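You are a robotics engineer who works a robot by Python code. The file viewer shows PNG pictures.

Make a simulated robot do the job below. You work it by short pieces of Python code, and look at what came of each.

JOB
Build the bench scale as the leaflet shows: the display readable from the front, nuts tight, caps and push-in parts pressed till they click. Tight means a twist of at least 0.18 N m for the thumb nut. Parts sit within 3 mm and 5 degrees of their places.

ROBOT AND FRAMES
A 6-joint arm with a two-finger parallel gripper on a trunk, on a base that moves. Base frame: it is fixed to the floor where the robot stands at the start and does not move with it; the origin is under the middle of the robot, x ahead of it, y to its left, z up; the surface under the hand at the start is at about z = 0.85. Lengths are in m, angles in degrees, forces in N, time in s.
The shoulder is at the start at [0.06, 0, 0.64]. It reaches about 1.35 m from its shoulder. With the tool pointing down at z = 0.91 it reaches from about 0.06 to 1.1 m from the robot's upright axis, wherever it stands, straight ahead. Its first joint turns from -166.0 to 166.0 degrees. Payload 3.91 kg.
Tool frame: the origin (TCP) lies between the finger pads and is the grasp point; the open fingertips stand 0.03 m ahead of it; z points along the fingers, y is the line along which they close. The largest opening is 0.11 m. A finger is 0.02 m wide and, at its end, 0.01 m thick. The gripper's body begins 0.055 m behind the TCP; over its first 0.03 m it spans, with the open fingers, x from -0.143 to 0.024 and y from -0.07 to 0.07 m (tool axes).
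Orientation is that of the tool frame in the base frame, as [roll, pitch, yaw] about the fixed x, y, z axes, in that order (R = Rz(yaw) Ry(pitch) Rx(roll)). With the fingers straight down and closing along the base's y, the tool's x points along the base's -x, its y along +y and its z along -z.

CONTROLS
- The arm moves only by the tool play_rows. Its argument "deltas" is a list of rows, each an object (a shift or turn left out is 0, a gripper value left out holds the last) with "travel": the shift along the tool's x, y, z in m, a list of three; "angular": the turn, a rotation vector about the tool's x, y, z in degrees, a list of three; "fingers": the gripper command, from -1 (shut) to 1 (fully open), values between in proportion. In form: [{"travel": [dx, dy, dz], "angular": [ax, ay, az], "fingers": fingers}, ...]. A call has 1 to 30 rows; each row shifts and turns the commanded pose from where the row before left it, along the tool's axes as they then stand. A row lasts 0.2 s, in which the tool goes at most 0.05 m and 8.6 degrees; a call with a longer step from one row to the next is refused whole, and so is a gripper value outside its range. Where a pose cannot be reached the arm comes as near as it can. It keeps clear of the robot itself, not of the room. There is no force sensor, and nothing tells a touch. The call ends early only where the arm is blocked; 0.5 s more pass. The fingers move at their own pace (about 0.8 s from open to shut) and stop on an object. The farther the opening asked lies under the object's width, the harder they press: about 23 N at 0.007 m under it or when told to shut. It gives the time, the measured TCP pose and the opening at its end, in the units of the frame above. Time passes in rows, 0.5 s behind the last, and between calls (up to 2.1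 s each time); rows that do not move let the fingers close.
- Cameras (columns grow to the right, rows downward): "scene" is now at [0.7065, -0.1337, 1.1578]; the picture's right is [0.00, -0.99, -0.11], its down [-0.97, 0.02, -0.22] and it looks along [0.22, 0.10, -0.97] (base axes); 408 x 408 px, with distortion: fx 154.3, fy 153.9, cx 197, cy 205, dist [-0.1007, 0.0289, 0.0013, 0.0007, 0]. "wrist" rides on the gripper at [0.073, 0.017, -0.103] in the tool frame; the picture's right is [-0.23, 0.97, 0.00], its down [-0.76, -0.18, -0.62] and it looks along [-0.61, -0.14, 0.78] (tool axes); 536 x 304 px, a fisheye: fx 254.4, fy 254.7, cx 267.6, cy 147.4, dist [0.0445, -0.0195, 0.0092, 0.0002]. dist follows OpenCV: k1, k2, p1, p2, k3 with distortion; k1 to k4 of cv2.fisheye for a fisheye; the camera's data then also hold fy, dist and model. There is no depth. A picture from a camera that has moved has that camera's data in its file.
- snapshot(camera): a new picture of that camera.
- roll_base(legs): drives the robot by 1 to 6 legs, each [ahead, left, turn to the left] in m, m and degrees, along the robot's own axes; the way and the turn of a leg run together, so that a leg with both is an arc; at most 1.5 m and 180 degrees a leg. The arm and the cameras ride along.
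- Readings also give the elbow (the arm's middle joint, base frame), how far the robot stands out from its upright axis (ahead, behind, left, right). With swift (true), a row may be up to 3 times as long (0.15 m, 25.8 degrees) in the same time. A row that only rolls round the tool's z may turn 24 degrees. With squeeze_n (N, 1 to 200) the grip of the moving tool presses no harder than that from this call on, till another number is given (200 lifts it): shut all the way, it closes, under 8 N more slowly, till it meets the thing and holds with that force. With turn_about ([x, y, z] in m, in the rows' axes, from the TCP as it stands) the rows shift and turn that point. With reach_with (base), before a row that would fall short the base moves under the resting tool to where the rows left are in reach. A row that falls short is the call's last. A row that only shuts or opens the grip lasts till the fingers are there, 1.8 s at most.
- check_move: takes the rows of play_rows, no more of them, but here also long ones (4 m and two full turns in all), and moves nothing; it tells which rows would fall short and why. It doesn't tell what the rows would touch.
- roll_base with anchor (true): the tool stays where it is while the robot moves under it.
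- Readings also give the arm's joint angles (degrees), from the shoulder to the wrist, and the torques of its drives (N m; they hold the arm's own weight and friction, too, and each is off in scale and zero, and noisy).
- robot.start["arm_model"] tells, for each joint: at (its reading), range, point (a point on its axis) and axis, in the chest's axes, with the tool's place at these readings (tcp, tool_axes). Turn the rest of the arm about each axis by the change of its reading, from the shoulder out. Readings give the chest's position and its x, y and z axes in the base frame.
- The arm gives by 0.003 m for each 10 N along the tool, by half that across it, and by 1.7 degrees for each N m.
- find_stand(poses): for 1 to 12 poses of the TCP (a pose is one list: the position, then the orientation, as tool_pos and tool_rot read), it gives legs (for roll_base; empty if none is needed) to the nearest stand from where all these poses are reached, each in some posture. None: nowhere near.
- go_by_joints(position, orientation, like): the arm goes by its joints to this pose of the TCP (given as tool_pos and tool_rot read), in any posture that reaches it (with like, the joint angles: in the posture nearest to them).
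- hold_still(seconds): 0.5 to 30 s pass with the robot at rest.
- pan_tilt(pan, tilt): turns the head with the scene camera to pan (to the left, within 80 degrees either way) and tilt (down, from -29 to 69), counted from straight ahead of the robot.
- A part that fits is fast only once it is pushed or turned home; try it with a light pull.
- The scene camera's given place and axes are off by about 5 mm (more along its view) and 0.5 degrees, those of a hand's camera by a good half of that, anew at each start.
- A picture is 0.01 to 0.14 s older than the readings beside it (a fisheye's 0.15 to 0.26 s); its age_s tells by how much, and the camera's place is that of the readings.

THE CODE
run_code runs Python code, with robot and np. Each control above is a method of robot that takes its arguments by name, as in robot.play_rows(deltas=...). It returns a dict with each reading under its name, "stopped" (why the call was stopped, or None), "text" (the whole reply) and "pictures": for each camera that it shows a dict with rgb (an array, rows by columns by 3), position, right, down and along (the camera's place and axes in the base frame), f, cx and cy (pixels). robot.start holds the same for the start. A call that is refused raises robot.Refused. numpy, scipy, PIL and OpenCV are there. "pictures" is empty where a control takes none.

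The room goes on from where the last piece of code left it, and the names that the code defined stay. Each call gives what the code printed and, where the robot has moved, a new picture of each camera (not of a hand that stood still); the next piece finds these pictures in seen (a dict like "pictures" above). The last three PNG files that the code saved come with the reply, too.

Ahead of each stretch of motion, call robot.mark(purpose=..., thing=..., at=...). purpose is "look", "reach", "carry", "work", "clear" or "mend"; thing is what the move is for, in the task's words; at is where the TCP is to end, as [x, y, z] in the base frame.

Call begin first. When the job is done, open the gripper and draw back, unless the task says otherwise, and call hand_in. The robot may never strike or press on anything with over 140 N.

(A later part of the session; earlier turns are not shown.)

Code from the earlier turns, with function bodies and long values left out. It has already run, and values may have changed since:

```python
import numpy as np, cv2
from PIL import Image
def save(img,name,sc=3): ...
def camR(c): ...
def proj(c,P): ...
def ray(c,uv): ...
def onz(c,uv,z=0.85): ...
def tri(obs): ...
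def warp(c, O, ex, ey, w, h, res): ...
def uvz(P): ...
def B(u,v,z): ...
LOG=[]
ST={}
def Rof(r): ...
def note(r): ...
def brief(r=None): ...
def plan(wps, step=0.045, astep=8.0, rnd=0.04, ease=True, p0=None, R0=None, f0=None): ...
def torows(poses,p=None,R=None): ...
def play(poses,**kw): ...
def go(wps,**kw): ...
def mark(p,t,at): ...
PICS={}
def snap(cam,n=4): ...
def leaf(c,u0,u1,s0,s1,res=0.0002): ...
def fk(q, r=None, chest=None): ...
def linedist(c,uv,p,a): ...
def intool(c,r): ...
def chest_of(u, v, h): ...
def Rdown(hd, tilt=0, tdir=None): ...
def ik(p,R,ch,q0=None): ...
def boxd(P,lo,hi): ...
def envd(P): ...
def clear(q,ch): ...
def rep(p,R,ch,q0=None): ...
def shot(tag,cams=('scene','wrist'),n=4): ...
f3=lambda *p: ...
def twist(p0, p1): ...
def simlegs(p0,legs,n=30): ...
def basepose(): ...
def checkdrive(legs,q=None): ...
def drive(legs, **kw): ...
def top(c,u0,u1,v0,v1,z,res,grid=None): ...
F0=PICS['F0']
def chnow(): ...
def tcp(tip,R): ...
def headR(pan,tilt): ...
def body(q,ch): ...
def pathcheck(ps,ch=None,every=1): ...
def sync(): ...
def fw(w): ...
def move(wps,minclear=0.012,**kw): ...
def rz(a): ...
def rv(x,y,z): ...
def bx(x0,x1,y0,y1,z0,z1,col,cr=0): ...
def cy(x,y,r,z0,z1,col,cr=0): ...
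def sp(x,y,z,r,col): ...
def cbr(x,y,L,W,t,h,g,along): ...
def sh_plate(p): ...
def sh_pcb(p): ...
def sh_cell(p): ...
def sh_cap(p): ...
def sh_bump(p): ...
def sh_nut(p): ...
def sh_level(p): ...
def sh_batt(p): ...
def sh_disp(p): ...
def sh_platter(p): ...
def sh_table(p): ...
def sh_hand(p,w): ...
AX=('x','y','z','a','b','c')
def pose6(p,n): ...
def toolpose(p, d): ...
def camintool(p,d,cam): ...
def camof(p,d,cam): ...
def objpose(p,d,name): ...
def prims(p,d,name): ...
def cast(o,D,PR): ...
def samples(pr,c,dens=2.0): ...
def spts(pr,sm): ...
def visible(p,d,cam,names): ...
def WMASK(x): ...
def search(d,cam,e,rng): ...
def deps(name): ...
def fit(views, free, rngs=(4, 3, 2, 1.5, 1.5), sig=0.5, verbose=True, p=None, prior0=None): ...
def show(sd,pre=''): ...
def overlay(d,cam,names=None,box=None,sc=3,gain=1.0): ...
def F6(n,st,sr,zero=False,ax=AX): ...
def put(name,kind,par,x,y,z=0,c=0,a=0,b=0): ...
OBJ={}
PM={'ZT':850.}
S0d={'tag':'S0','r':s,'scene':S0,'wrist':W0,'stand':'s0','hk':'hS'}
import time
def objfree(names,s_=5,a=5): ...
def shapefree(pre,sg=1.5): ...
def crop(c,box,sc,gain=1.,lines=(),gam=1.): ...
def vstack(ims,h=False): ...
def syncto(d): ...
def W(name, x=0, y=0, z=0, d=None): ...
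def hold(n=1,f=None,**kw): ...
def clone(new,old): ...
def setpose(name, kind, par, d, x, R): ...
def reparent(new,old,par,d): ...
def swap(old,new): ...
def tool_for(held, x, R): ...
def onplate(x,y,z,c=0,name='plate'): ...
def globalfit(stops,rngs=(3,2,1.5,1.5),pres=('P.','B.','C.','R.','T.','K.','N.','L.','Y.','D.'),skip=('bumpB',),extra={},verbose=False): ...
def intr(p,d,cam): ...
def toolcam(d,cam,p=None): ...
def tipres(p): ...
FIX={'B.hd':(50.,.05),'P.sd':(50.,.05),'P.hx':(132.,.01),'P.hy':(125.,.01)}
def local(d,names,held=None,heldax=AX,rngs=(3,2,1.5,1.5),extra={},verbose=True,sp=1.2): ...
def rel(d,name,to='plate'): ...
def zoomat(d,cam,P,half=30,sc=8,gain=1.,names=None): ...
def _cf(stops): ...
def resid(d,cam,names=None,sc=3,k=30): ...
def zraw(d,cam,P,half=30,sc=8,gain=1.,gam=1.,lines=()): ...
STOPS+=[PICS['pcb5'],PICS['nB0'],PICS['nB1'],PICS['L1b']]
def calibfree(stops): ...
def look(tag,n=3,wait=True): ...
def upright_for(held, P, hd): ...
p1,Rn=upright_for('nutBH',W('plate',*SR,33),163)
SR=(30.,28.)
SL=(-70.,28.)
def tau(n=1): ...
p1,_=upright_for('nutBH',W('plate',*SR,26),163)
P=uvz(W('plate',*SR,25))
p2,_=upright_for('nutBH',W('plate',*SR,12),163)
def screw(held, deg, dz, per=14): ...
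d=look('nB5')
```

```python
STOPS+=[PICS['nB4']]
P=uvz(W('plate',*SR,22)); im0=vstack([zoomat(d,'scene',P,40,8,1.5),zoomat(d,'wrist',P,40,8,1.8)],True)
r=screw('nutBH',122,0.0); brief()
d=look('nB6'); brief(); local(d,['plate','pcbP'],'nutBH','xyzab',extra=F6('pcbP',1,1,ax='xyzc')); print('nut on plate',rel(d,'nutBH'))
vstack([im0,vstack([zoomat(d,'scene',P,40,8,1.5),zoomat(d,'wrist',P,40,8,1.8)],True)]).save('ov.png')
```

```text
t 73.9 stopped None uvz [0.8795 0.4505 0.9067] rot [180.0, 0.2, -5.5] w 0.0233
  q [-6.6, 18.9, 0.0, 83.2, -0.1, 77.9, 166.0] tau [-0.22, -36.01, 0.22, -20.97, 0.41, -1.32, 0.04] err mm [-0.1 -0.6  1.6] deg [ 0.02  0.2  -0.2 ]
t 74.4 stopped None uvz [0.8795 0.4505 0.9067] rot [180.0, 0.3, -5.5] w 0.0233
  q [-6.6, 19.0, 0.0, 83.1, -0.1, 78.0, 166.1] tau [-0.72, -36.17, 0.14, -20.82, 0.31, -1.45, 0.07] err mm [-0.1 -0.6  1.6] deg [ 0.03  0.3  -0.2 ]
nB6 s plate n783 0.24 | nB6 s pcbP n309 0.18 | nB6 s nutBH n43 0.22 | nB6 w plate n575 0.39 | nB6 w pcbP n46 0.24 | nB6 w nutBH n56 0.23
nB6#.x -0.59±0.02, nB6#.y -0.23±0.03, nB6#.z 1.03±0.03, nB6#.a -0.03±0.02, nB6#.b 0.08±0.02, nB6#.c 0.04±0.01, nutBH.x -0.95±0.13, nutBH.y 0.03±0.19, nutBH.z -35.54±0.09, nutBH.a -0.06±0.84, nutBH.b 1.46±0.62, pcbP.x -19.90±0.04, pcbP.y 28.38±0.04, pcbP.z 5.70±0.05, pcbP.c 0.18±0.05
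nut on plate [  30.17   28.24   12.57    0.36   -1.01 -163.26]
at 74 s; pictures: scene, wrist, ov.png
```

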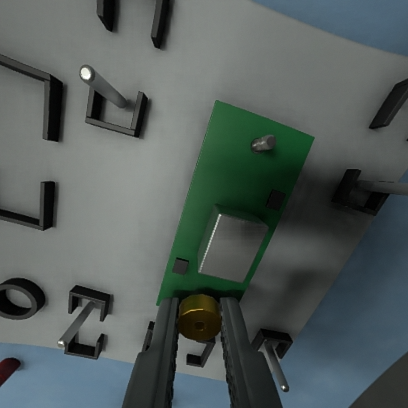

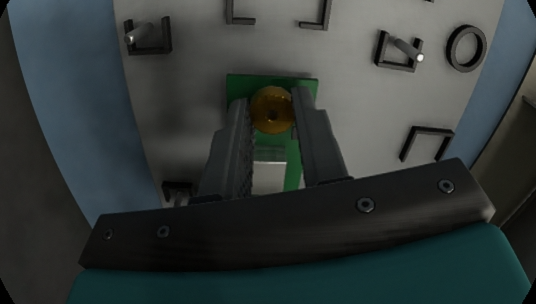

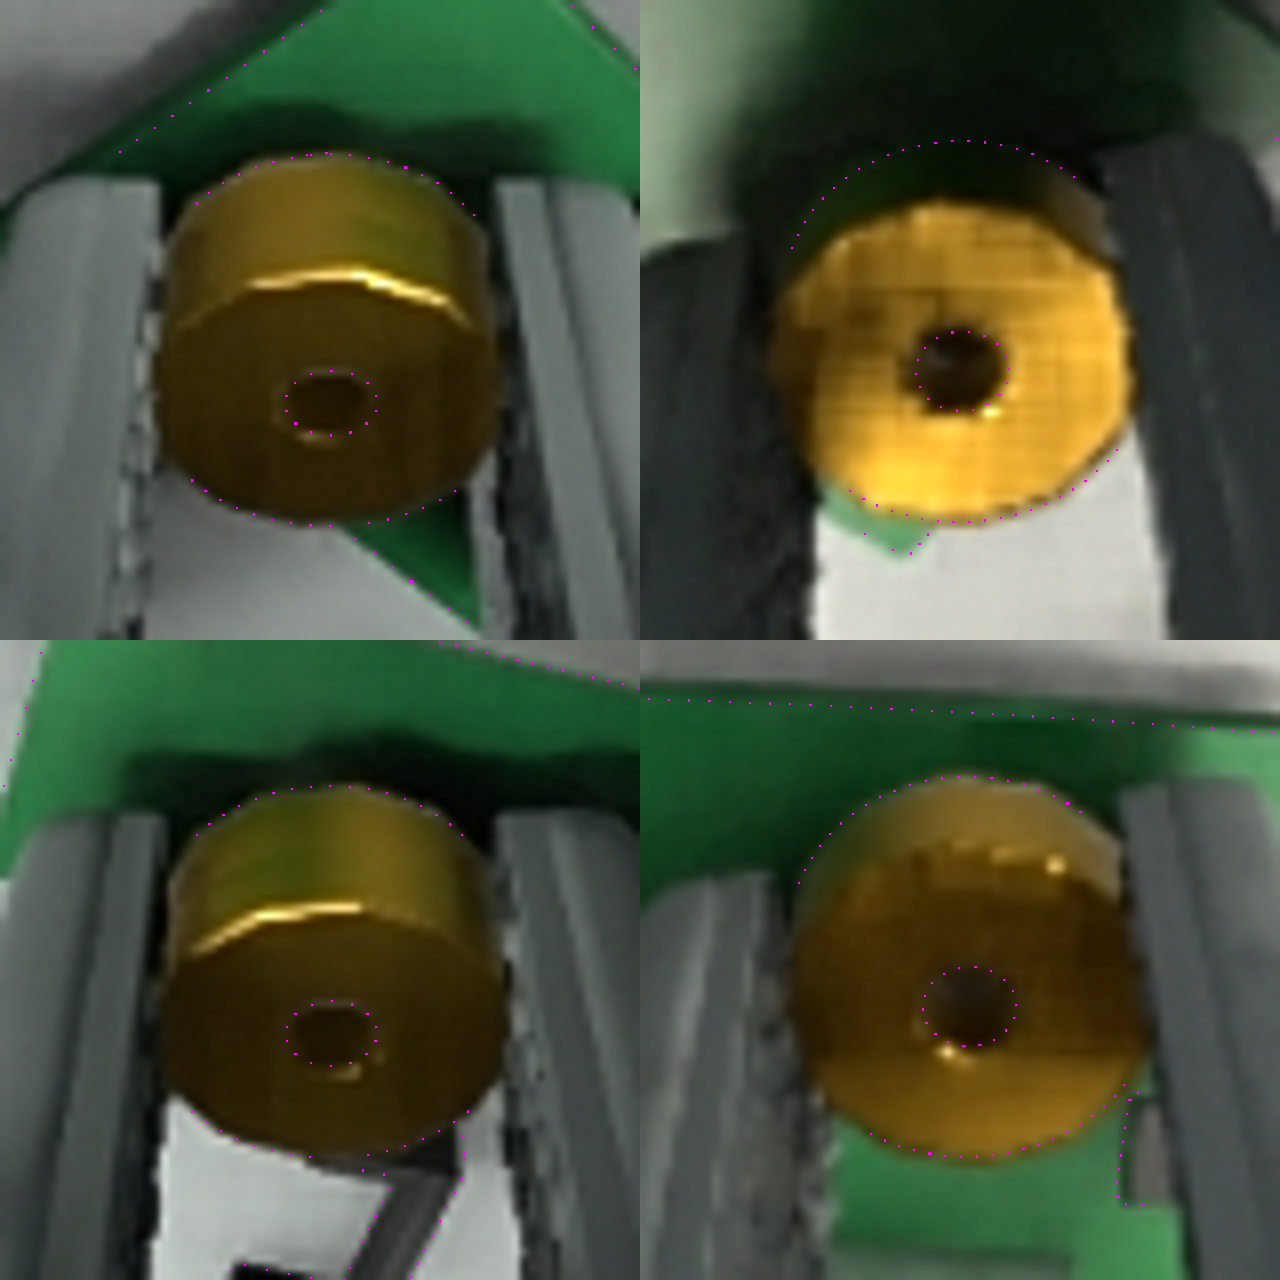

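```python
STOPS+=[PICS['nB5'],PICS['nB6']]
def roll(deg,f=None,per=24):
    # pure roll about the tool axis, clockwise from above positive
    n=int(np.ceil(abs(deg)/per))+1; w=np.ones(n); w[0]=w[-1]=0.5; k=np.cumsum(w)/w.sum(); f=ST['f'] if f is None else f
    return [(ST['cp'].copy(),ST['cR']@rz(deg*x),f) for x in k]
def regrip(stud,znut,sq,back=None):
    # open, centre on the stud while winding back, shut
    hold(1,fw(0.036),squeeze_n=200)
    back=ST['r']['joint angles'][6]+166 if back is None else back
    tgt=W('plate',*stud,znut+35.6); ps=roll(-back); p0=ST['cp'].copy()
    ps=[(p0+(tgt-p0)*min(1,(i+1)/3),R,f) for i,(p,R,f) in enumerate(ps)]
    play(ps,swift=True); hold(1,-1,squeeze_n=sq)
def nutlook(tag,held):
    d=look(tag); PM[held+'.z']=PM[held+'.z']
    local(d,['plate','pcbP'],held,'xyzab',verbose=False); x=rel(d,held); t=rel(d,'pcbP')
    print(tag,'nut',x[:5],'in hand',[round(PM[held+'.'+a],2) for a in 'xyz'],'corr',[round(PM[tag+'#.'+a],2) for a in AX],'q7',d['r']['joint angles'][6],'tau',d['r']['joint torques'],'w',d['r']['grip_width']); return d,x
regrip(SR,12.57,6); brief(); d,x=nutlook('nB7','nutBH')
r=screw('nutBH',330,0.0012,per=22); brief(); d,x=nutlook('nB8','nutBH')
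```

```text
t 80.2 stopped None uvz [0.8802 0.4499 0.9077] rot [179.9, -0.1, -33.6] w 0.0254
  q [-6.6, 18.8, 0.0, 83.2, -0.1, 77.6, -165.8] tau [0.5, -41.61, 0.64, -20.47, 0.34, 0.21, -0.03] err mm [ 0.5 -0.6 -0.1] deg [-0.14 -0.03 -0.4 ]
nB7 nut [30.38 27.86 12.56 -0.46 -1.69] in hand [np.float64(0.19), np.float64(0.07), np.float64(-35.83)] corr [np.float64(-0.13), np.float64(0.33), np.float64(0.31), np.float64(0.02), np.float64(0.02), np.float64(0.08)] q7 -165.8 tau [-0.34, -41.81, 0.48, -20.21, 0.39, 0.22, 0.01] w 0.0254
t 84.4 stopped None uvz [0.8795 0.4502 0.907 ] rot [180.0, -0.2, -3.6] w 0.0253
  q [-6.6, 18.8, 0.0, 83.3, 0.0, 77.5, 164.1] tau [0.58, -41.81, 0.51, -20.74, 0.11, 0.36, -0.02] err mm [-0.  -0.2  0.4] deg [-0.01 -0.2  -0.4 ]
nB8 nut [30.21 28.33 11.68  0.68 -1.37] in hand [np.float64(0.13), np.float64(-0.02), np.float64(-35.58)] corr [np.float64(0.32), np.float64(0.53), np.float64(-0.12), np.float64(-0.16), np.float64(0.21), np.float64(0.08)] q7 164.0 tau [0.73, -41.67, 0.51, -20.2, -0.02, 0.31, -0.08] w 0.0253
at 85 s; pictures: scene, wrist
```

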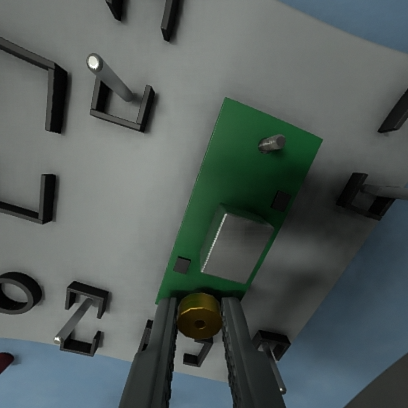

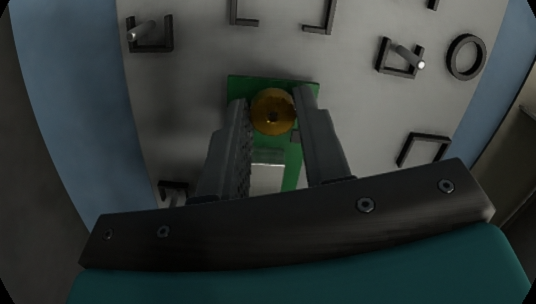

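```python
for tag in('nB9','nB10'):
    z0=x[2]; regrip(SR,z0,6); r=screw('nutBH',330,0.0012,per=22); d,x=nutlook(tag,'nutBH')
    if z0-x[2]<0.65 or abs(PM[tag+'#.c'])>0.5: break
```

```text
nB9 nut [30.18 28.4  10.74  0.74 -1.39] in hand [np.float64(-0.38), np.float64(-0.1), np.float64(-35.07)] corr [np.float64(0.53), np.float64(0.31), np.float64(-0.38), np.float64(-0.06), np.float64(0.14), np.float64(0.09)] q7 163.9 tau [0.78, -41.73, 0.39, -21.08, -0.02, 0.11, -0.06] w 0.0253
nB10 nut [30.19 28.39  9.85  0.99 -1.24] in hand [np.float64(-0.22), np.float64(-0.06), np.float64(-35.01)] corr [np.float64(-0.32), np.float64(0.61), np.float64(-0.22), np.float64(-0.15), np.float64(0.05), np.float64(0.09)] q7 164.5 tau [-0.83, -40.99, 0.89, -21.57, 0.5, -0.54, 0.01] w 0.024
at 105 s; pictures: scene, wrist
```

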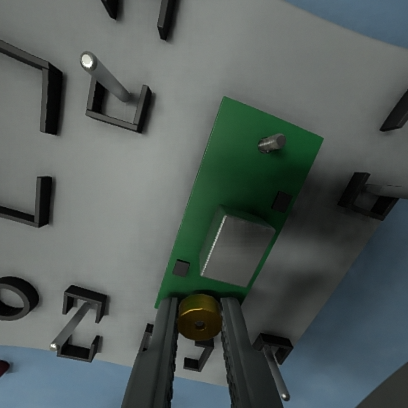

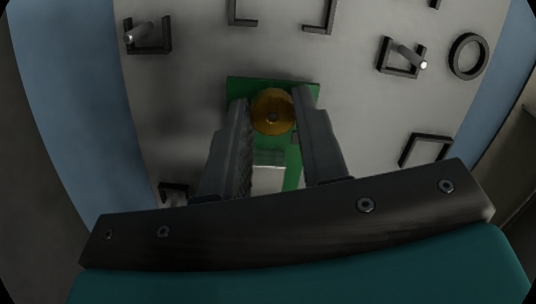

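```python
regrip(SR,x[2],6); brief()
for deg in (110,40,40,40,40,40):
    r=screw('nutBH',deg,deg/360*0.001,per=20); print(deg,r['joint angles'][6],r['joint torques'],r['grip_width'])
    if abs(r['joint torques'][6])>0.13: break
d,x=nutlook('nB11','nutBH')
```

```text
t 110.3 stopped None uvz [0.881  0.4499 0.9057] rot [179.8, 0.0, -33.6] w 0.0253
  q [-6.7, 18.9, 0.0, 83.4, -0.2, 77.6, -165.8] tau [-1.36, -42.77, 0.85, -21.66, 0.65, 0.1, 0.03] err mm [ 1.3 -1.   0.6] deg [-0.17  0.11 -0.3 ]
110 -56.0 [0.42, -42.54, 0.39, -19.58, 0.3, 0.36, 0.04] 0.0238
40 -16.3 [-0.88, -42.9, 0.31, -19.61, 0.35, 0.34, 0.04] 0.024
40 24.1 [-1.1, -44.63, 0.23, -21.83, 0.69, -0.04, -0.06] 0.0254
40 64.2 [-2.25, -42.25, 0.29, -21.42, 0.7, -0.52, 0.13] 0.0253
40 104.0 [0.59, -42.29, 0.81, -20.52, -0.07, 0.08, 0.08] 0.0253
40 144.0 [-0.94, -42.56, 0.65, -19.83, 0.3, 0.43, 0.09] 0.0253
nB11 nut [30.04 28.47  9.41  1.1  -0.8 ] in hand [np.float64(0.05), np.float64(0.08), np.float64(-34.55)] corr [np.float64(0.7), np.float64(0.23), np.float64(0.47), np.float64(-0.1), np.float64(0.18), np.float64(0.09)] q7 144.0 tau [-1.05, -42.0, 0.31, -20.35, 0.44, 0.59, 0.11] w 0.0253
at 120 s; pictures: scene, wrist
```

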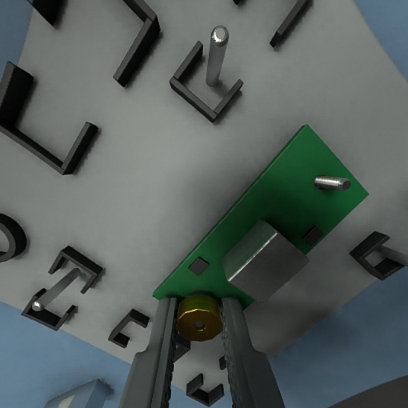

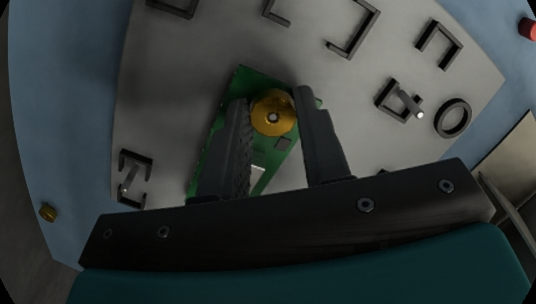

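```python
def tq(n=4):
    T=[note(robot.hold_still(seconds=0.5))['joint torques'] for _ in range(n)]; return np.mean(T,0).round(3),np.array(T)[:,6]
hold(1,-1,squeeze_n=200); print(ST['r']['grip_width'])
r=screw('nutBH',22,0.0012,per=8); brief(); print(tq(3))
d,x=nutlook('nB12','nutBH')
print('J7 torque at rest so far',np.mean([r_['joint torques'][6] for r_ in LOG[:25]]).round(3),np.std([r_['joint torques'][6] for r_ in LOG[:25]]).round(3))
```

```text
0.0248
t 121.5 stopped None uvz [0.8801 0.4499 0.9035] rot [-180.0, -0.2, -5.6] w 0.0247
  q [-6.5, 18.8, 0.0, 83.7, 0.1, 77.1, 166.1] tau [0.22, -39.77, 0.62, -18.94, 0.03, 0.29, 0.03] err mm [ 0.3 -0.4  0.5] deg [-0.02 -0.2  -0.3 ]
(array([  0.527, -39.797,   0.65 , -18.897,   0.04 ,   0.293,   0.073]), array([ 0.12,  0.11, -0.01]))
nB12 nut [30.23 28.43  9.42  1.08 -1.5 ] in hand [np.float64(0.04), np.float64(-0.09), np.float64(-34.21)] corr [np.float64(-0.35), np.float64(0.78), np.float64(-0.25), np.float64(-0.03), np.float64(0.09), np.float64(0.22)] q7 166.2 tau [0.62, -39.61, 0.53, -18.82, -0.02, -0.02, 0.02] w 0.0245
J7 torque at rest so far -0.0 0.029
at 124 s; pictures: scene, wrist
```

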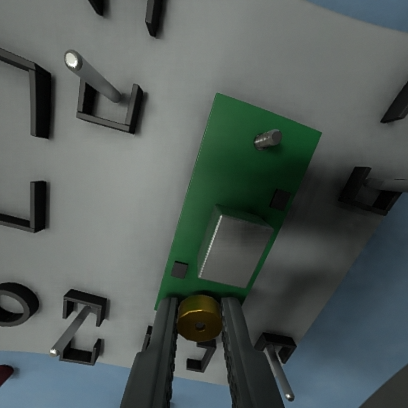

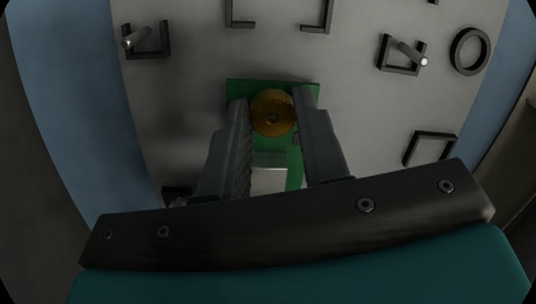

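```python
def nuttop(d,cam,center,res=0.00005,half=0.016):
    c=camof(PM,d,cam); o,R=objpose(PM,d,'plate'); C=o+R@np.array(center)/1000
    n=int(2*half/res); img=warp(c,C-half*R[:,0]+half*R[:,1],R[:,0],-R[:,1],n,n,res).astype(float)
    img=255*(img/np.percentile(img,97)).clip(0,1)**0.7
    return Image.fromarray(img.astype(np.uint8))
rows=[]
for cam in('scene','wrist'):
    rows.append(vstack([nuttop(PICS[t],cam,(30.2,28.3,z+14.5),0.00008) for t,z in(('nB9',10.74),('nB10',9.85),('nB11',9.41),('nB12',9.42))],True))
vstack(rows).save('ov.png')
```

```text
at 124 s; pictures: ov.png
```

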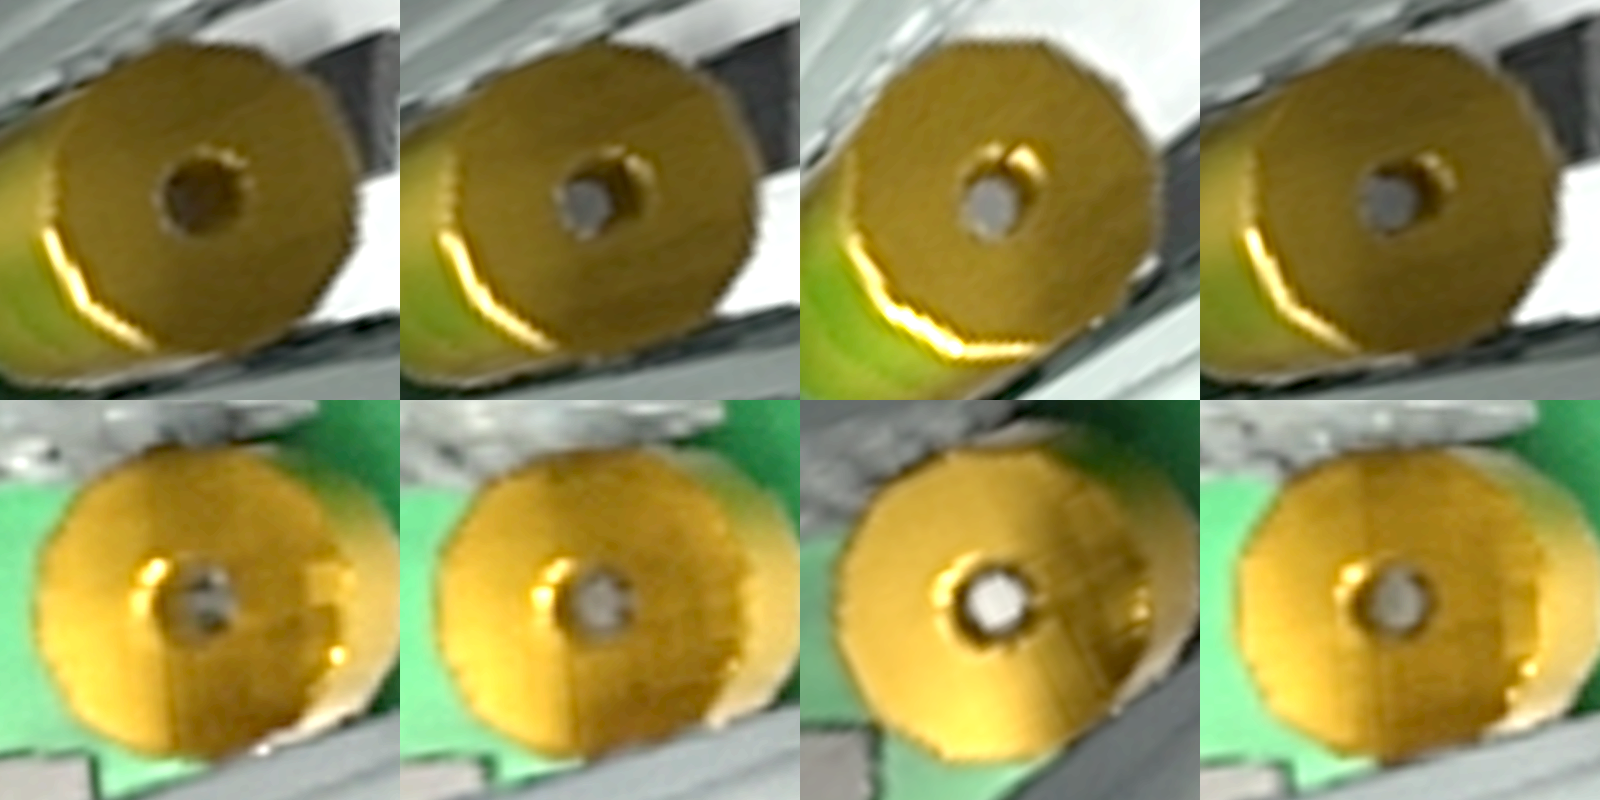

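```python
regrip(SR,9.1,200,back=60); brief()
for i in range(6):
    r=screw('nutBH',8,0.0004,per=20); r2=note(robot.hold_still(seconds=0.5))
    print(r['joint angles'][6],r['tool_rot'][2],r['joint torques'][6],r2['joint torques'][6],r['grip_width'],r2['grip_width'],r2['joint torques'][:6])
    if min(r['joint torques'][6],r2['joint torques'][6])>0.24: break
d,x=nutlook('nB13','nutBH')
```

```text
t 126.1 stopped None uvz [0.8797 0.4522 0.9039] rot [180.0, 0.1, 54.4] w 0.025
  q [-6.7, 18.8, 0.0, 83.6, -0.2, 77.2, 106.3] tau [1.88, -41.81, 0.98, -20.47, -0.26, 0.61, -0.09] err mm [ 1.1  1.6 -0.4] deg [-0.08  0.06 -0.3 ]
113.9 46.7 0.19 0.01 0.025 0.0249 [-0.98, -41.74, 0.64, -20.9, 0.54, 0.78]
121.8 38.9 0.05 0.04 0.0246 0.0246 [0.43, -42.2, 0.54, -19.69, 0.04, 0.74]
130.2 30.4 0.0 0.02 0.0238 0.0238 [0.06, -40.63, 0.34, -18.77, 0.03, 0.75]
137.3 23.2 0.27 0.15 0.0232 0.0231 [0.51, -40.76, 0.87, -17.99, -0.12, 0.61]
145.1 15.5 0.4 0.3 0.0232 0.0232 [-0.36, -41.07, 0.38, -17.29, 0.13, 0.7]
nB13 nut [30.09 28.48  9.4   1.09 -1.17] in hand [np.float64(0.39), np.float64(0.06), np.float64(-33.8)] corr [np.float64(-0.48), np.float64(0.59), np.float64(0.71), np.float64(-0.07), np.float64(0.16), np.float64(0.12)] q7 145.6 tau [-0.35, -40.9, 0.35, -18.08, -0.35, 0.81, 0.29] w 0.0232
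at 133 s; pictures: scene, wrist
```

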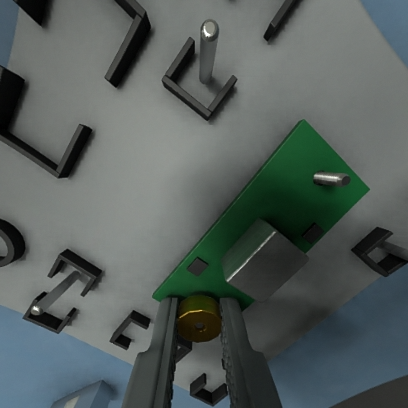

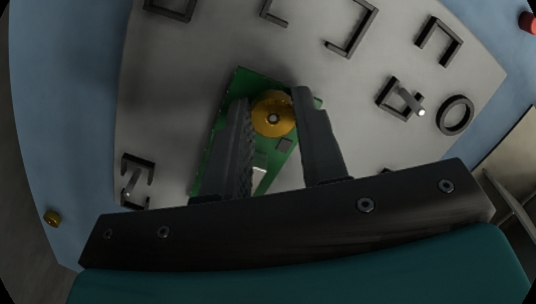

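```python
cL=camof(PM,PICS['L1c'],'scene'); print('wall at floor',onz(cL,f3((604,10),(618,90)),0.),onz(camof(PM,S0d,'scene'),f3((222,1040),(122,1220)),0.))
WALL=0.765
_envd=envd
def envd(P):
    a,b,c=_envd(P); return a,b,WALL-uvz(P)[:,1]
STOPS+=[PICS['nB10'],PICS['nB13']]
put('nutBP','nut','plate',30.1,28.3,9.4); swap('nutBH','nutBP')
mark('clear','thumb nut',ST['cp']+[0,0,0.05])
hold(1,fw(0.04),squeeze_n=200)
Ra=Rdown(175); tg=tcp(W('nutA',0,0,45),Ra)
mark('reach','thumb nut',tcp(W('nutA',0,0,5.5),Ra))
p0=ST['cp'].copy(); R0=ST['cR'].copy(); hd0=np.degrees(np.arctan2(*(-uvz(R0[:,0]))[[1,0]])); print(hd0)
wps=[(p0+[0,0,0.05],Rdown(hd0+5)),(B(0.74,0.56,0.955),Rdown(hd0+(185+(-hd0-360 if hd0>0 else -hd0)-360)*0))]
for hd in(175,-170,-140,-100): 
    q,e=ik(tg,Rdown(hd),chnow()); print(hd,q.round(),rep(tg,Rdown(hd),chnow()))
```

```text
wall at floor [[-0.4324  0.7684  0.    ]
 [-0.2936  0.7615  0.    ]] [[-0.4842  0.7672  0.    ]
 [-0.8196  0.7539  0.    ]]
-138.9999999999999
175 [ -28.   -1.    0.  107.   -0.   74. -147.] leaf 330 fore table 86 head wall 61 grip q2 -1 q3 107 q6 -146
-170 [ -28.   -1.    0.  107.   -0.   74. -162.] leaf 330 fore table 86 head wall 59 grip q2 -1 q3 107 q6 -161
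-140 [-28.  -1.   0. 107.  -0.  74. 168.] leaf 330 fore table 86 head wall 61 grip q2 -1 q3 107 q6 168
-100 [-28.  -1.   0. 107.  -0.  74. 128.] leaf 307 head table 86 head wall 36 wcam q2 -1 q3 107 q6 128
at 134 s; pictures: scene, wrist
```

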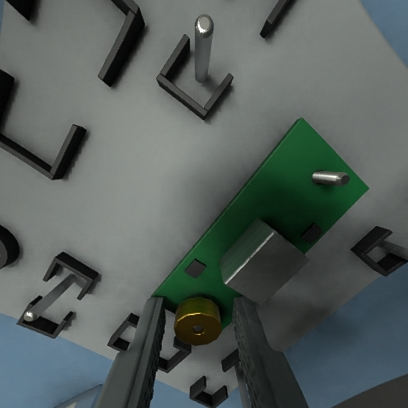

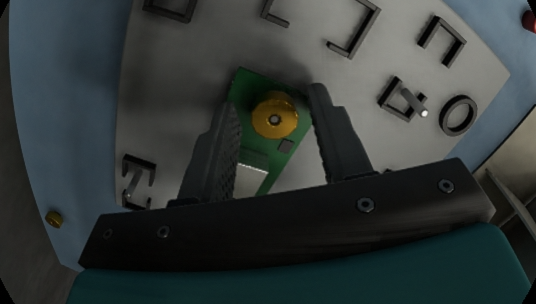

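```python
WALL=0.758
Ra=Rdown(0); tg=tcp(W('nutA',0,0,45),Ra)
r=move([(p0+[0,0,0.055],Rdown(-135)),(B(0.70,0.57,0.955),Rdown(-45)),(tg,Ra)],astep=15,swift=True)
d=look('nA0'); local(d,['plate','nutA','bumpA','cellA'],extra=objfree(['nutA'],2))
P=uvz(W('nutA',0,0,8))
vstack([zoomat(d,'scene',P,25,12,1.5),zoomat(d,'wrist',P,25,12,1.8)],True).save('ov.png')
```

```text
rows 12 ikerr 0.0000 {'leaf': (153, 'head'), 'table': (86, 'head'), 'wall': (56, 'grip')} q5 74.0 82.0 q6 28.0 144.0
t 137.0 stopped None uvz [0.6068 0.6301 0.9236] rot [179.9, -0.1, 153.4] w 0.0403
  q [-28.1, -1.3, 0.0, 106.9, 0.0, 74.2, 28.7] tau [1.03, -22.79, 0.54, -20.93, 0.07, 0.14, -0.01] err mm [ 1.4  1.6 -1.2] deg [ 0.13  0.04 -0.3 ]
nA0 s plate n71 0.14 | nA0 s nutA n70 0.26 | nA0 s bumpA n22 0.64 | nA0 s cellA n116 0.31 | nA0 w nutA n72 0.54 | nA0 w bumpA n51 0.73 | nA0 w cellA n194 0.30
nA0#.x 0.28±0.24, nA0#.y -3.09±0.12, nA0#.z 0.54±0.12, nA0#.a 0.08±0.05, nA0#.b -0.06±0.06, nA0#.c -0.06±0.06, nutA.x 605.59±0.21, nutA.y 628.47±0.13
at 138 s; pictures: scene, wrist, ov.png
```

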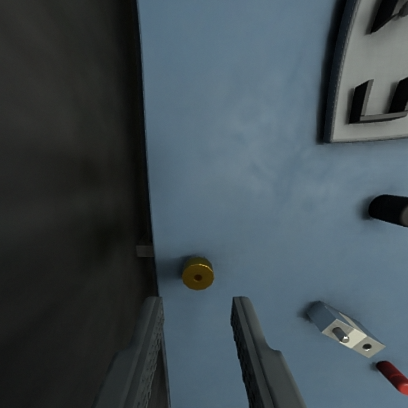

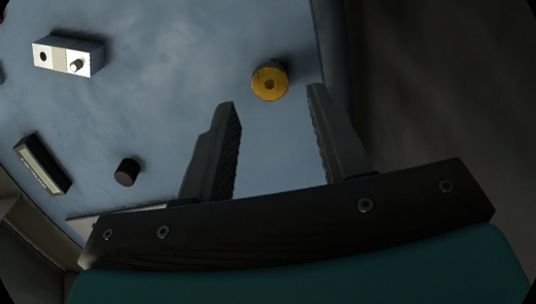

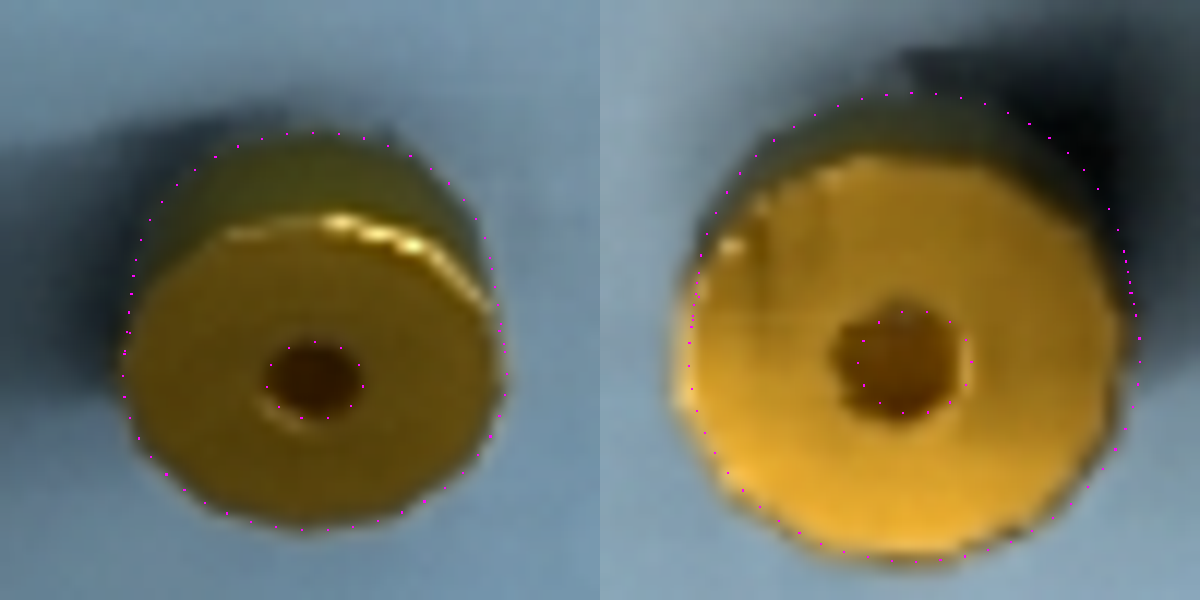

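```python
syncto(d); g=tcp(W('nutA',0,0,5.0),Ra)
r=move([(g,Ra,fw(0.04))],step=0.02); hold(1,-1); print(ST['r']['grip_width'])
put('nutAH','nut','tool',0,0,-35.0); swap('nutA','nutAH')
p1,Rn=upright_for('nutAH',W('plate',*SL,33),170)
mark('carry','thumb nut',p1-[0,0,0.02])
r=move([(g+[0,0,0.06],Rdown(3)),(B(0.70,0.52,0.95),Rdown(75)),(p1+[0,0,0.018],Rdown(165)),(p1,Rn)],astep=15,rnd=0.03,swift=True)
d=look('nA1'); local(d,['plate','pcbP','nutBP'],'nutAH','xyzab'); print('nut on plate',rel(d,'nutAH'),d['r']['grip_width'])
P=uvz(W('plate',*SL,25))
vstack([zoomat(d,'scene',P,45,8,1.5),zoomat(d,'wrist',P,45,8,1.8)],True).save('ov.png')
```

```text
rows 3 ikerr 0.0000 {'leaf': (327, 'fore'), 'table': (46, 'head'), 'wall': (56, 'grip')} q5 70.0 73.0 q6 28.0 28.0
t 138.6 stopped None uvz [0.6052 0.6307 0.8837] rot [-179.9, 0.0, 154.0] w 0.0403
  q [-28.2, -0.5, 0.0, 110.3, -0.1, 70.1, 28.3] tau [-0.07, -23.75, 0.81, -20.56, -0.01, -0.06, 0.03] err mm [ 0.6  2.2 -1.1] deg [-0.09  0.04  0.3 ]
0.0249
rows 14 ikerr 0.0000 {'leaf': (166, 'grip'), 'table': (72, 'head'), 'wall': (55, 'grip')} q5 73.0 78.0 q6 -163.0 27.0
t 142.5 stopped None uvz [0.7803 0.4444 0.9266] rot [-179.9, 0.2, -36.1] w 0.0249
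  q [-7.0, 9.1, 0.0, 94.5, 0.1, 76.4, -163.0] tau [0.75, -32.94, 0.3, -21.23, 0.06, 0.18, -0.04] err mm [ 1.   0.9 -1. ] deg [0.2 0.1 0.2]
nA1 s plate n588 0.24 | nA1 s pcbP n75 0.49 | nA1 s nutBP n20 0.29 | nA1 s nutAH n47 0.21 | nA1 w plate n444 0.36 | nA1 w pcbP n137 0.20 | nA1 w nutAH n55 0.33
nA1#.x 0.96±0.04, nA1#.y 0.10±0.04, nA1#.z -0.34±0.04, nA1#.a -0.08±0.02, nA1#.b -0.09±0.03, nA1#.c -0.04±0.02, nutAH.x -0.13±0.10, nutAH.y -0.02±0.14, nutAH.z -34.60±0.07, nutAH.a -0.21±0.70, nutAH.b -0.16±0.62
nut on plate [-68.24  29.33  31.95   0.3    0.19 166.06] 0.0249
at 143 s; pictures: scene, wrist, ov.png
```

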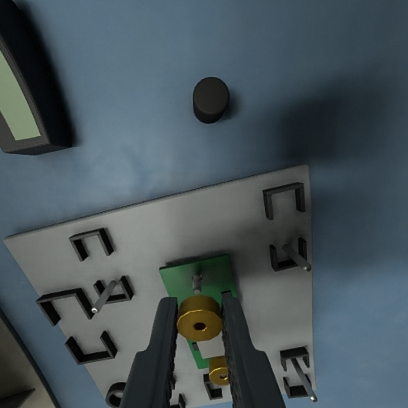

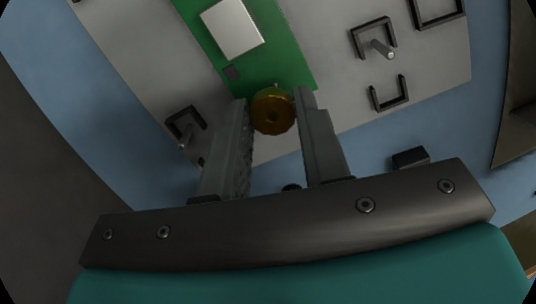

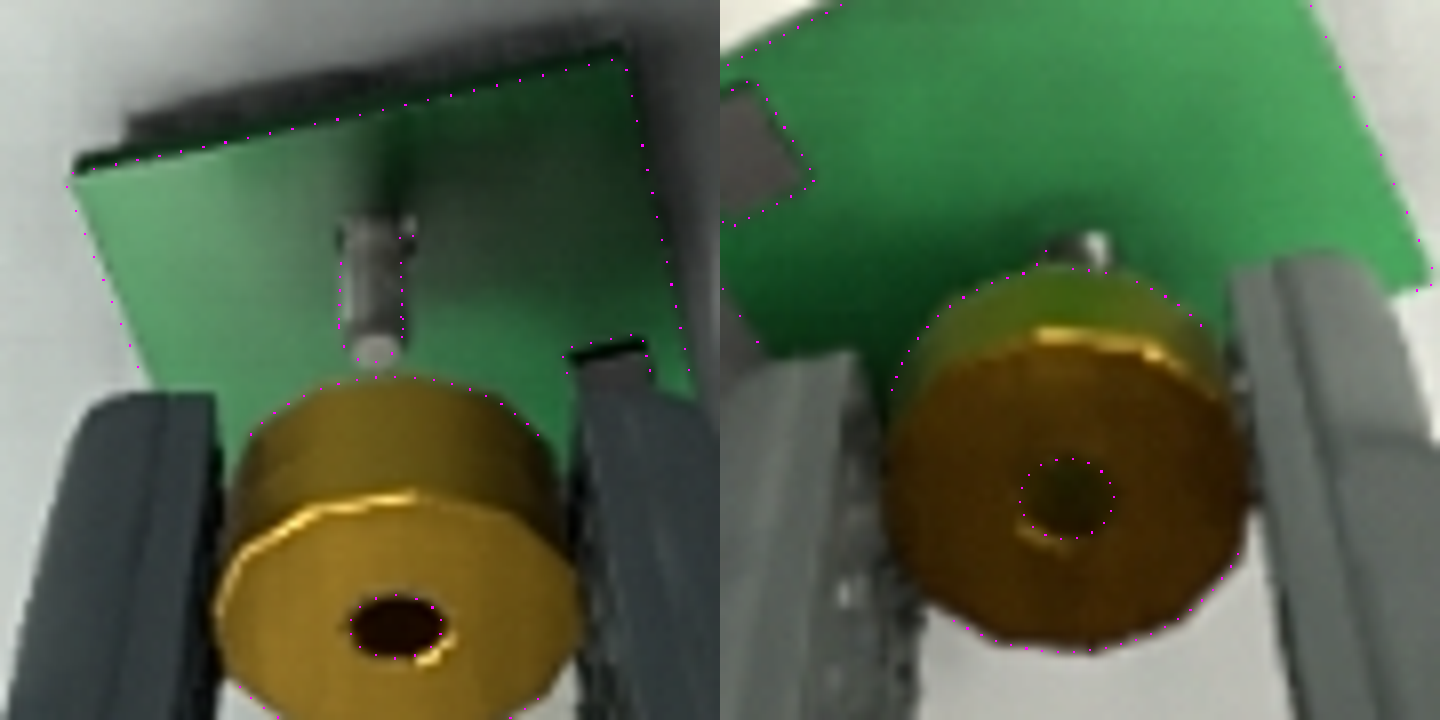

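```python
def globalfit(stops,rngs=(2,1.5,1.5),pres=('P.','B.','C.','R.','T.','K.','L.','Y.','D.'),skip=lambda n:False,extra={},verbose=False):
    names=[n for n in dict.fromkeys(sum([x['objs'] for x in stops],[])) if not skip(n)]
    fr=calibfree(stops)
    for n in names:
        if OBJ[n][1]=='tool': fr.update(F6(n,2,2,ax='xyzab' if OBJ[n][0] in('cap','bump','nut','level') else AX))
        else:
            fr.update(objfree([n],3,3))
            if OBJ[n][1]!='table' or n=='platter': fr[n+'.z']=1
    for pre in pres: fr.update(shapefree(pre,1))
    fr.pop('P.c0',None); fr.update(extra)
    return fit([(x,cam,[k for k in x['objs'] if not skip(k)]) for x in stops for cam in (('scene','wrist') if x.get('settled') else ('scene',))],fr,rngs=rngs,verbose=verbose)
S0d['settled']=F0['settled']=True
STOPS=[PICS[k] for k in('S0','F0','pcb0','pcb1','pcb2','pcb3','nB0','L1c','nB2','nB3','nB4','nB5','nB6','nB10','nB13','nA0','nA1')]
t0=time.time(); sd=globalfit(STOPS,rngs=(2,1.5,1.5,1.5),skip=lambda n:n.startswith('nut'),extra=FIX); print(time.time()-t0)
show(sd,('sc.','wc.','F.','ZT','L1@','P.','B.','C.','R.','K.','Y.','L.','D.','pcbP','plate.')); print(tipres(PM).round(1))
local(d,['plate','pcbP','nutBP','bumpA','disp'],'nutAH','xyzab'); print('nut on plate',rel(d,'nutAH'))
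resid(d,'scene',k=25,sc=2).save('r1.png'); resid(d,'wrist',k=25,sc=2).save('r2.png')
```

```text
60.391517162323
sc.x -1.74±0.49, sc.y 1.42±0.49, sc.z -8.67±0.50, sc.a 0.02±0.07, sc.b 0.37±0.07, sc.c -0.21±0.07, wc.x -2.68±0.20, wc.y -3.67±0.17, wc.z 2.62±0.34, wc.a 0.15±0.06, wc.b -0.18±0.09, wc.c 0.21±0.05, L1@.x -0.04±0.46, L1@.y -0.41±0.47, L1@.c 0.05±0.06, ZT 849.61±0.40, F.x 9.28±0.14, F.y 0.68±0.12, F.z 29.89±0.28, sc.f 0.24±0.06, sc.g 0.03±0.02, sc.u -0.05±0.06, sc.v -0.31±0.09, sc.k -0.01±0.02, wc.f 0.41±0.07, wc.g -0.16±0.03, wc.u -1.29±0.38, wc.v 0.08±0.24, wc.k -0.10±0.05, plate.x 851.46±0.37, plate.y 420.48±0.39, plate.c 4.05±0.06, pcbP.x -19.49±0.03, pcbP.y 28.12±0.06, pcbP.c 0.12±0.02, pcbP.z 5.79±0.17, P.hx 132.00±0.01, P.hy 125.00±0.01, P.t 9.84±0.08, P.yF -47.00±0.09, P.yB 102.71±0.09, P.cx 89.82±0.08, P.cL 30.64±0.03, P.cW 10.66±0.01, P.w 2.79±0.01, P.h 6.52±0.02, P.g 12.13±0.02, P.po 17.96±0.02, P.pr 2.98±0.01, P.ph 24.77±0.12, P.sx -19.98±0.08, P.sd 50.01±0.05, P.sy 28.00±0.01, P.oh 6.00±0.01, P.sr 2.80±0.01, P.sh 24.18±0.17, P.bx 89.87±0.08, P.by 27.84±0.06, P.bL 24.53±0.03, P.bW 13.58±0.02, P.bg 12.09±0.04, P.dx -29.88±0.03, P.dy -99.99±0.13, P.dL 40.54±0.04, P.dW 17.60±0.02, P.dg 12.15±0.03, P.rx 79.83±0.07, P.ry -99.88±0.13, P.ro 16.42±0.03, P.ri 12.20±0.03, P.rh 5.75±0.04, P.or 6.00±0.01, B.hx 64.26±0.06, B.hy 27.08±0.03, B.t 3.17±0.17, B.cx 15.46±0.02, B.cy 11.54±0.02, B.ch 18.20±0.05, B.hd 50.03±0.09, B.hr 3.97±0.06, B.kx 27.16±0.06, B.ky 19.08±0.05, B.ka 4.96±0.05, B.kb 4.01±0.04, B.kh 2.16±0.14, C.L 29.66±0.10, C.W 9.80±0.05, C.H 19.75±0.11, C.b 7.67±0.08, C.e 0.11±0.06, C.ho 17.85±0.32, C.hr 3.38±0.22, C.po 22.09±0.23, C.pr 2.38±0.14, C.ph 9.70±0.25, R.r 7.72±0.05, R.h 12.69±0.16, K.r 10.82±0.04, K.h 18.37±0.14, L.r 11.69±0.10, L.h 17.38±0.29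, L.gr 11.73±0.13, L.gh -0.09±1.00, Y.L 23.30±0.12, Y.W 11.56±0.08, Y.H 19.56±0.32, Y.b 6.66±0.08, Y.e 0.35±0.11, D.L 39.21±0.07, D.W 16.27±0.07, D.H 19.49±0.09, D.a 33.71±0.08, D.y0 -4.35±0.09, D.y1 12.51±0.08
[-0.4 -0.3 -0.2  0.2  0.6 -0.3 -1.2 -0.  -0.   0.8  1.2 -0.4 -0.2  0.1]
nA1 s plate n591 0.12 | nA1 s pcbP n81 0.32 | nA1 s nutBP n18 0.63 | nA1 s bumpA n69 0.10 | nA1 s disp n68 0.16 | nA1 s nutAH n47 0.16 | nA1 w plate n452 0.10 | nA1 w pcbP n157 0.19 | nA1 w disp n3 0.20 | nA1 w nutAH n57 0.26
nA1#.x 0.91±0.03, nA1#.y 0.40±0.03, nA1#.z -0.29±0.03, nA1#.a 0.04±0.02, nA1#.b -0.07±0.02, nA1#.c -0.04±0.01, nutAH.x -0.28±0.09, nutAH.y -0.10±0.13, nutAH.z -34.52±0.07, nutAH.a -0.28±0.69, nutAH.b -0.32±0.61
nut on plate [-68.15  28.94  32.24   0.52   0.33 166.16]
at 143 s; pictures: r1.png, r2.png
```

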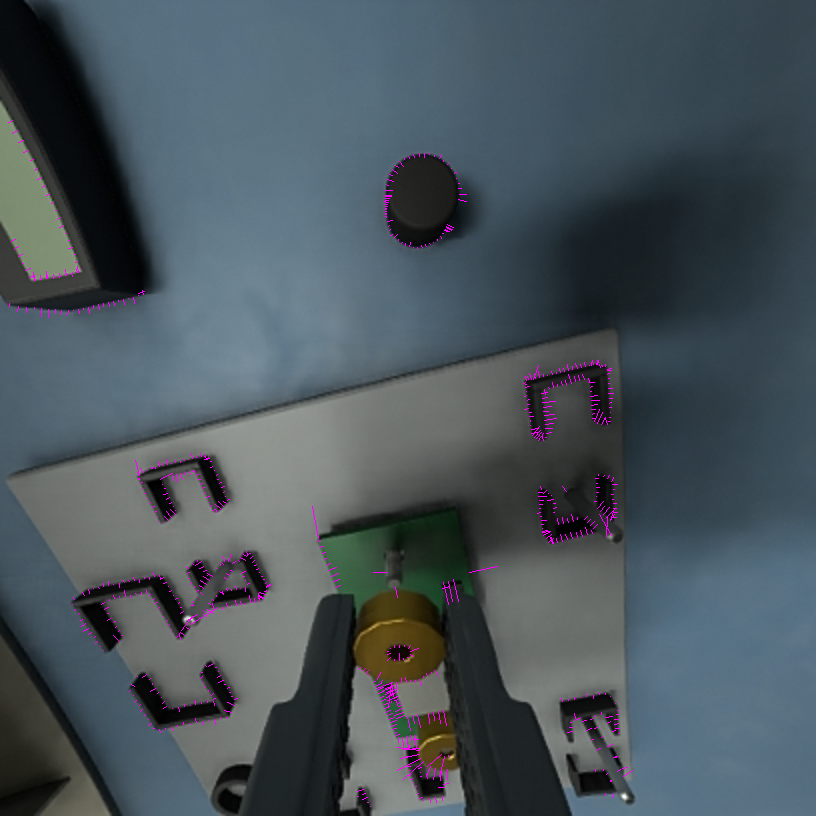

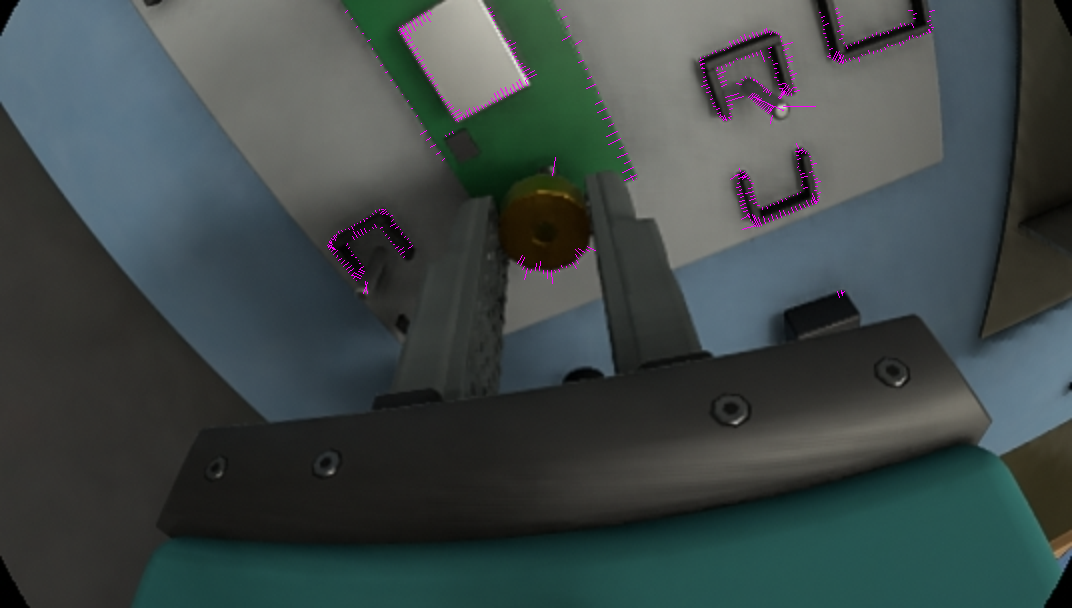

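```python
syncto(d); SL=(-70.,27.9)
p1,_=upright_for('nutAH',W('plate',*SL,26.5),170); p2,_=upright_for('nutAH',W('plate',*SL,12.4),170)
r=move([(p1,Rn),(p2,Rn)],step=0.005,rnd=0.001)
d,x=nutlook('nA2','nutAH')
if x[2]<14 and np.hypot(x[0]-SL[0],x[1]-SL[1])<0.8:
    mark('work','thumb nut',ST['cp']-[0,0,0.004])
    r=screw('nutAH',328,0.0009,per=22); d,x=nutlook('nA3','nutAH')
```

```text
rows 6 ikerr 0.0000 {'leaf': (170, 'grip'), 'table': (68, 'head'), 'wall': (237, 'grip')} q5 74.0 76.0 q6 -163.0 -163.0
t 144.3 stopped None uvz [0.7782 0.4433 0.9085] rot [-179.9, 0.1, -36.1] w 0.0249
  q [-7.0, 9.2, 0.0, 96.2, 0.1, 74.4, -163.0] tau [-0.44, -33.23, 0.03, -19.82, 0.32, 0.31, -0.04] err mm [-1.1  0.5  2.1] deg [0.14 0.02 0.2 ]
nA2 nut [-69.71  27.88  13.74   0.11  -0.26] in hand [np.float64(-0.37), np.float64(-0.0), np.float64(-34.67)] corr [np.float64(1.54), np.float64(0.57), np.float64(-0.65), np.float64(0.01), np.float64(-0.0), np.float64(-0.05)] q7 -163.0 tau [-0.15, -32.4, 0.64, -19.85, 0.42, 0.51, 0.06] w 0.0249
nA3 nut [-69.92  27.87  12.82   0.2   -0.41] in hand [np.float64(-0.29), np.float64(-0.06), np.float64(-34.57)] corr [np.float64(1.25), np.float64(0.13), np.float64(-0.17), np.float64(0.06), np.float64(0.03), np.float64(0.13)] q7 165.3 tau [-0.65, -30.96, 0.22, -18.36, 0.47, 0.59, 0.04] w 0.0249
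at 149 s; pictures: scene, wrist
```

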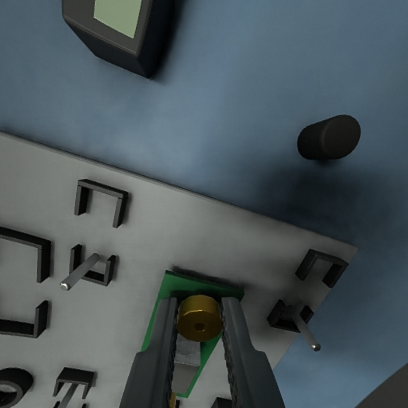

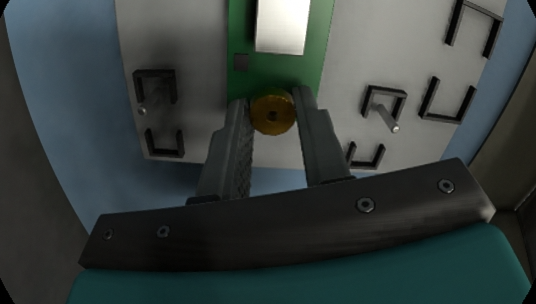

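```python
def regrip(stud,znut,back,off=35.0):
    hold(1,fw(0.036),squeeze_n=200)
    tgt=W('plate',*stud,znut+off); ps=roll(-back); p0=ST['cp'].copy()
    ps=[(p0+(tgt-p0)*min(1,(i+1)/3),R,f) for i,(p,R,f) in enumerate(ps)]
    play(ps+[(ps[-1][0],ps[-1][1],-1.)],swift=True)
for tag,b in(('nA4',292.5),('nA5',315),('nA6',315)):
    z0=x[2]; regrip(SL,z0,b); w0=ST['r']['grip_width']; r=screw('nutAH',b,b/360*0.001+0.0003,per=23); d,x=nutlook(tag,'nutAH'); print(w0)
    if z0-x[2]<0.6 or abs(PM[tag+'#.c'])>0.5: break
```

```text
nA4 nut [-69.96  27.93  12.02   0.27  -0.35] in hand [np.float64(-0.87), np.float64(-0.1), np.float64(-34.41)] corr [np.float64(-0.29), np.float64(-0.0), np.float64(0.48), np.float64(0.04), np.float64(0.04), np.float64(0.08)] q7 165.6 tau [-1.12, -32.29, 0.45, -20.93, 0.52, -0.45, -0.04] w 0.0235
0.0235
nA5 nut [-69.87  28.    11.18   0.38  -0.76] in hand [np.float64(-0.84), np.float64(-0.15), np.float64(-34.53)] corr [np.float64(0.45), np.float64(-0.28), np.float64(-0.84), np.float64(0.04), np.float64(0.04), np.float64(0.01)] q7 165.6 tau [-1.0, -33.21, 0.5, -19.76, 0.48, 0.52, 0.01] w 0.0229
0.0229
nA6 nut [-69.82  27.95  10.34   0.4   -1.06] in hand [np.float64(-0.86), np.float64(-0.1), np.float64(-34.58)] corr [np.float64(0.63), np.float64(0.53), np.float64(-0.73), np.float64(-0.04), np.float64(0.0), np.float64(0.05)] q7 165.7 tau [-1.28, -32.75, 0.51, -20.5, 0.76, -0.43, 0.05] w 0.0231
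0.0232
at 173 s; pictures: scene, wrist
```

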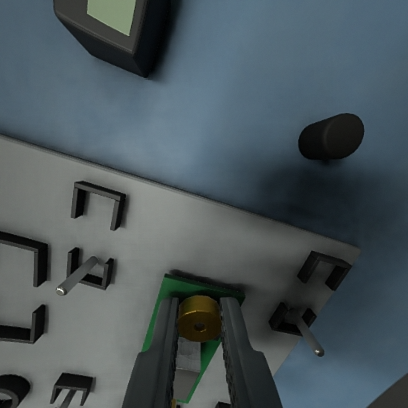

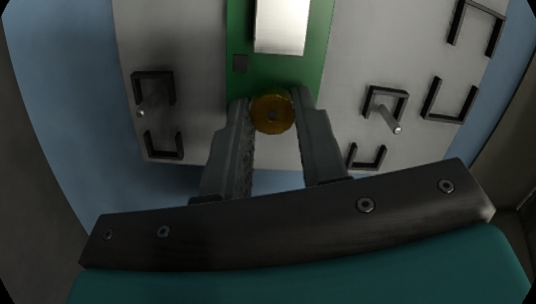

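```python
regrip(SL,x[2],315); print(ST['r']['grip_width'])
r=screw('nutAH',175,0.002,per=22); print(r['joint angles'][6],r['joint torques'],r['grip_width'])
tot=175
while r['joint torques'][6]<0.27 and tot<290:
    st=14 if r['joint torques'][6]<0.12 else 7
    r=play([(ST['cp'],ST['cR']@rz(st),-1.)]); tot+=st; print(tot,r['joint angles'][6],r['joint torques'],r['grip_width'])
d,x=nutlook('nA7','nutAH')
```

```text
0.0235
25.5 [-3.06, -31.71, 0.66, -19.71, 1.19, -0.15, -0.03] 0.0234
189 39.3 [-3.48, -31.12, 0.42, -20.4, 1.24, -0.26, -0.02] 0.0234
203 53.3 [-2.53, -31.07, 0.13, -20.68, 1.14, -1.02, 0.06] 0.0234
217 66.8 [-2.51, -30.21, 0.56, -20.88, 1.27, -1.15, 0.31] 0.0234
nA7 nut [-70.69  27.6    9.68   0.35   0.34] in hand [np.float64(-1.07), np.float64(-0.11), np.float64(-34.44)] corr [np.float64(-0.06), np.float64(-0.19), np.float64(1.07), np.float64(-0.05), np.float64(0.11), np.float64(0.06)] q7 67.1 tau [-2.89, -30.14, 0.25, -21.25, 1.14, -0.99, 0.18] w 0.0234
at 183 s; pictures: scene, wrist
```

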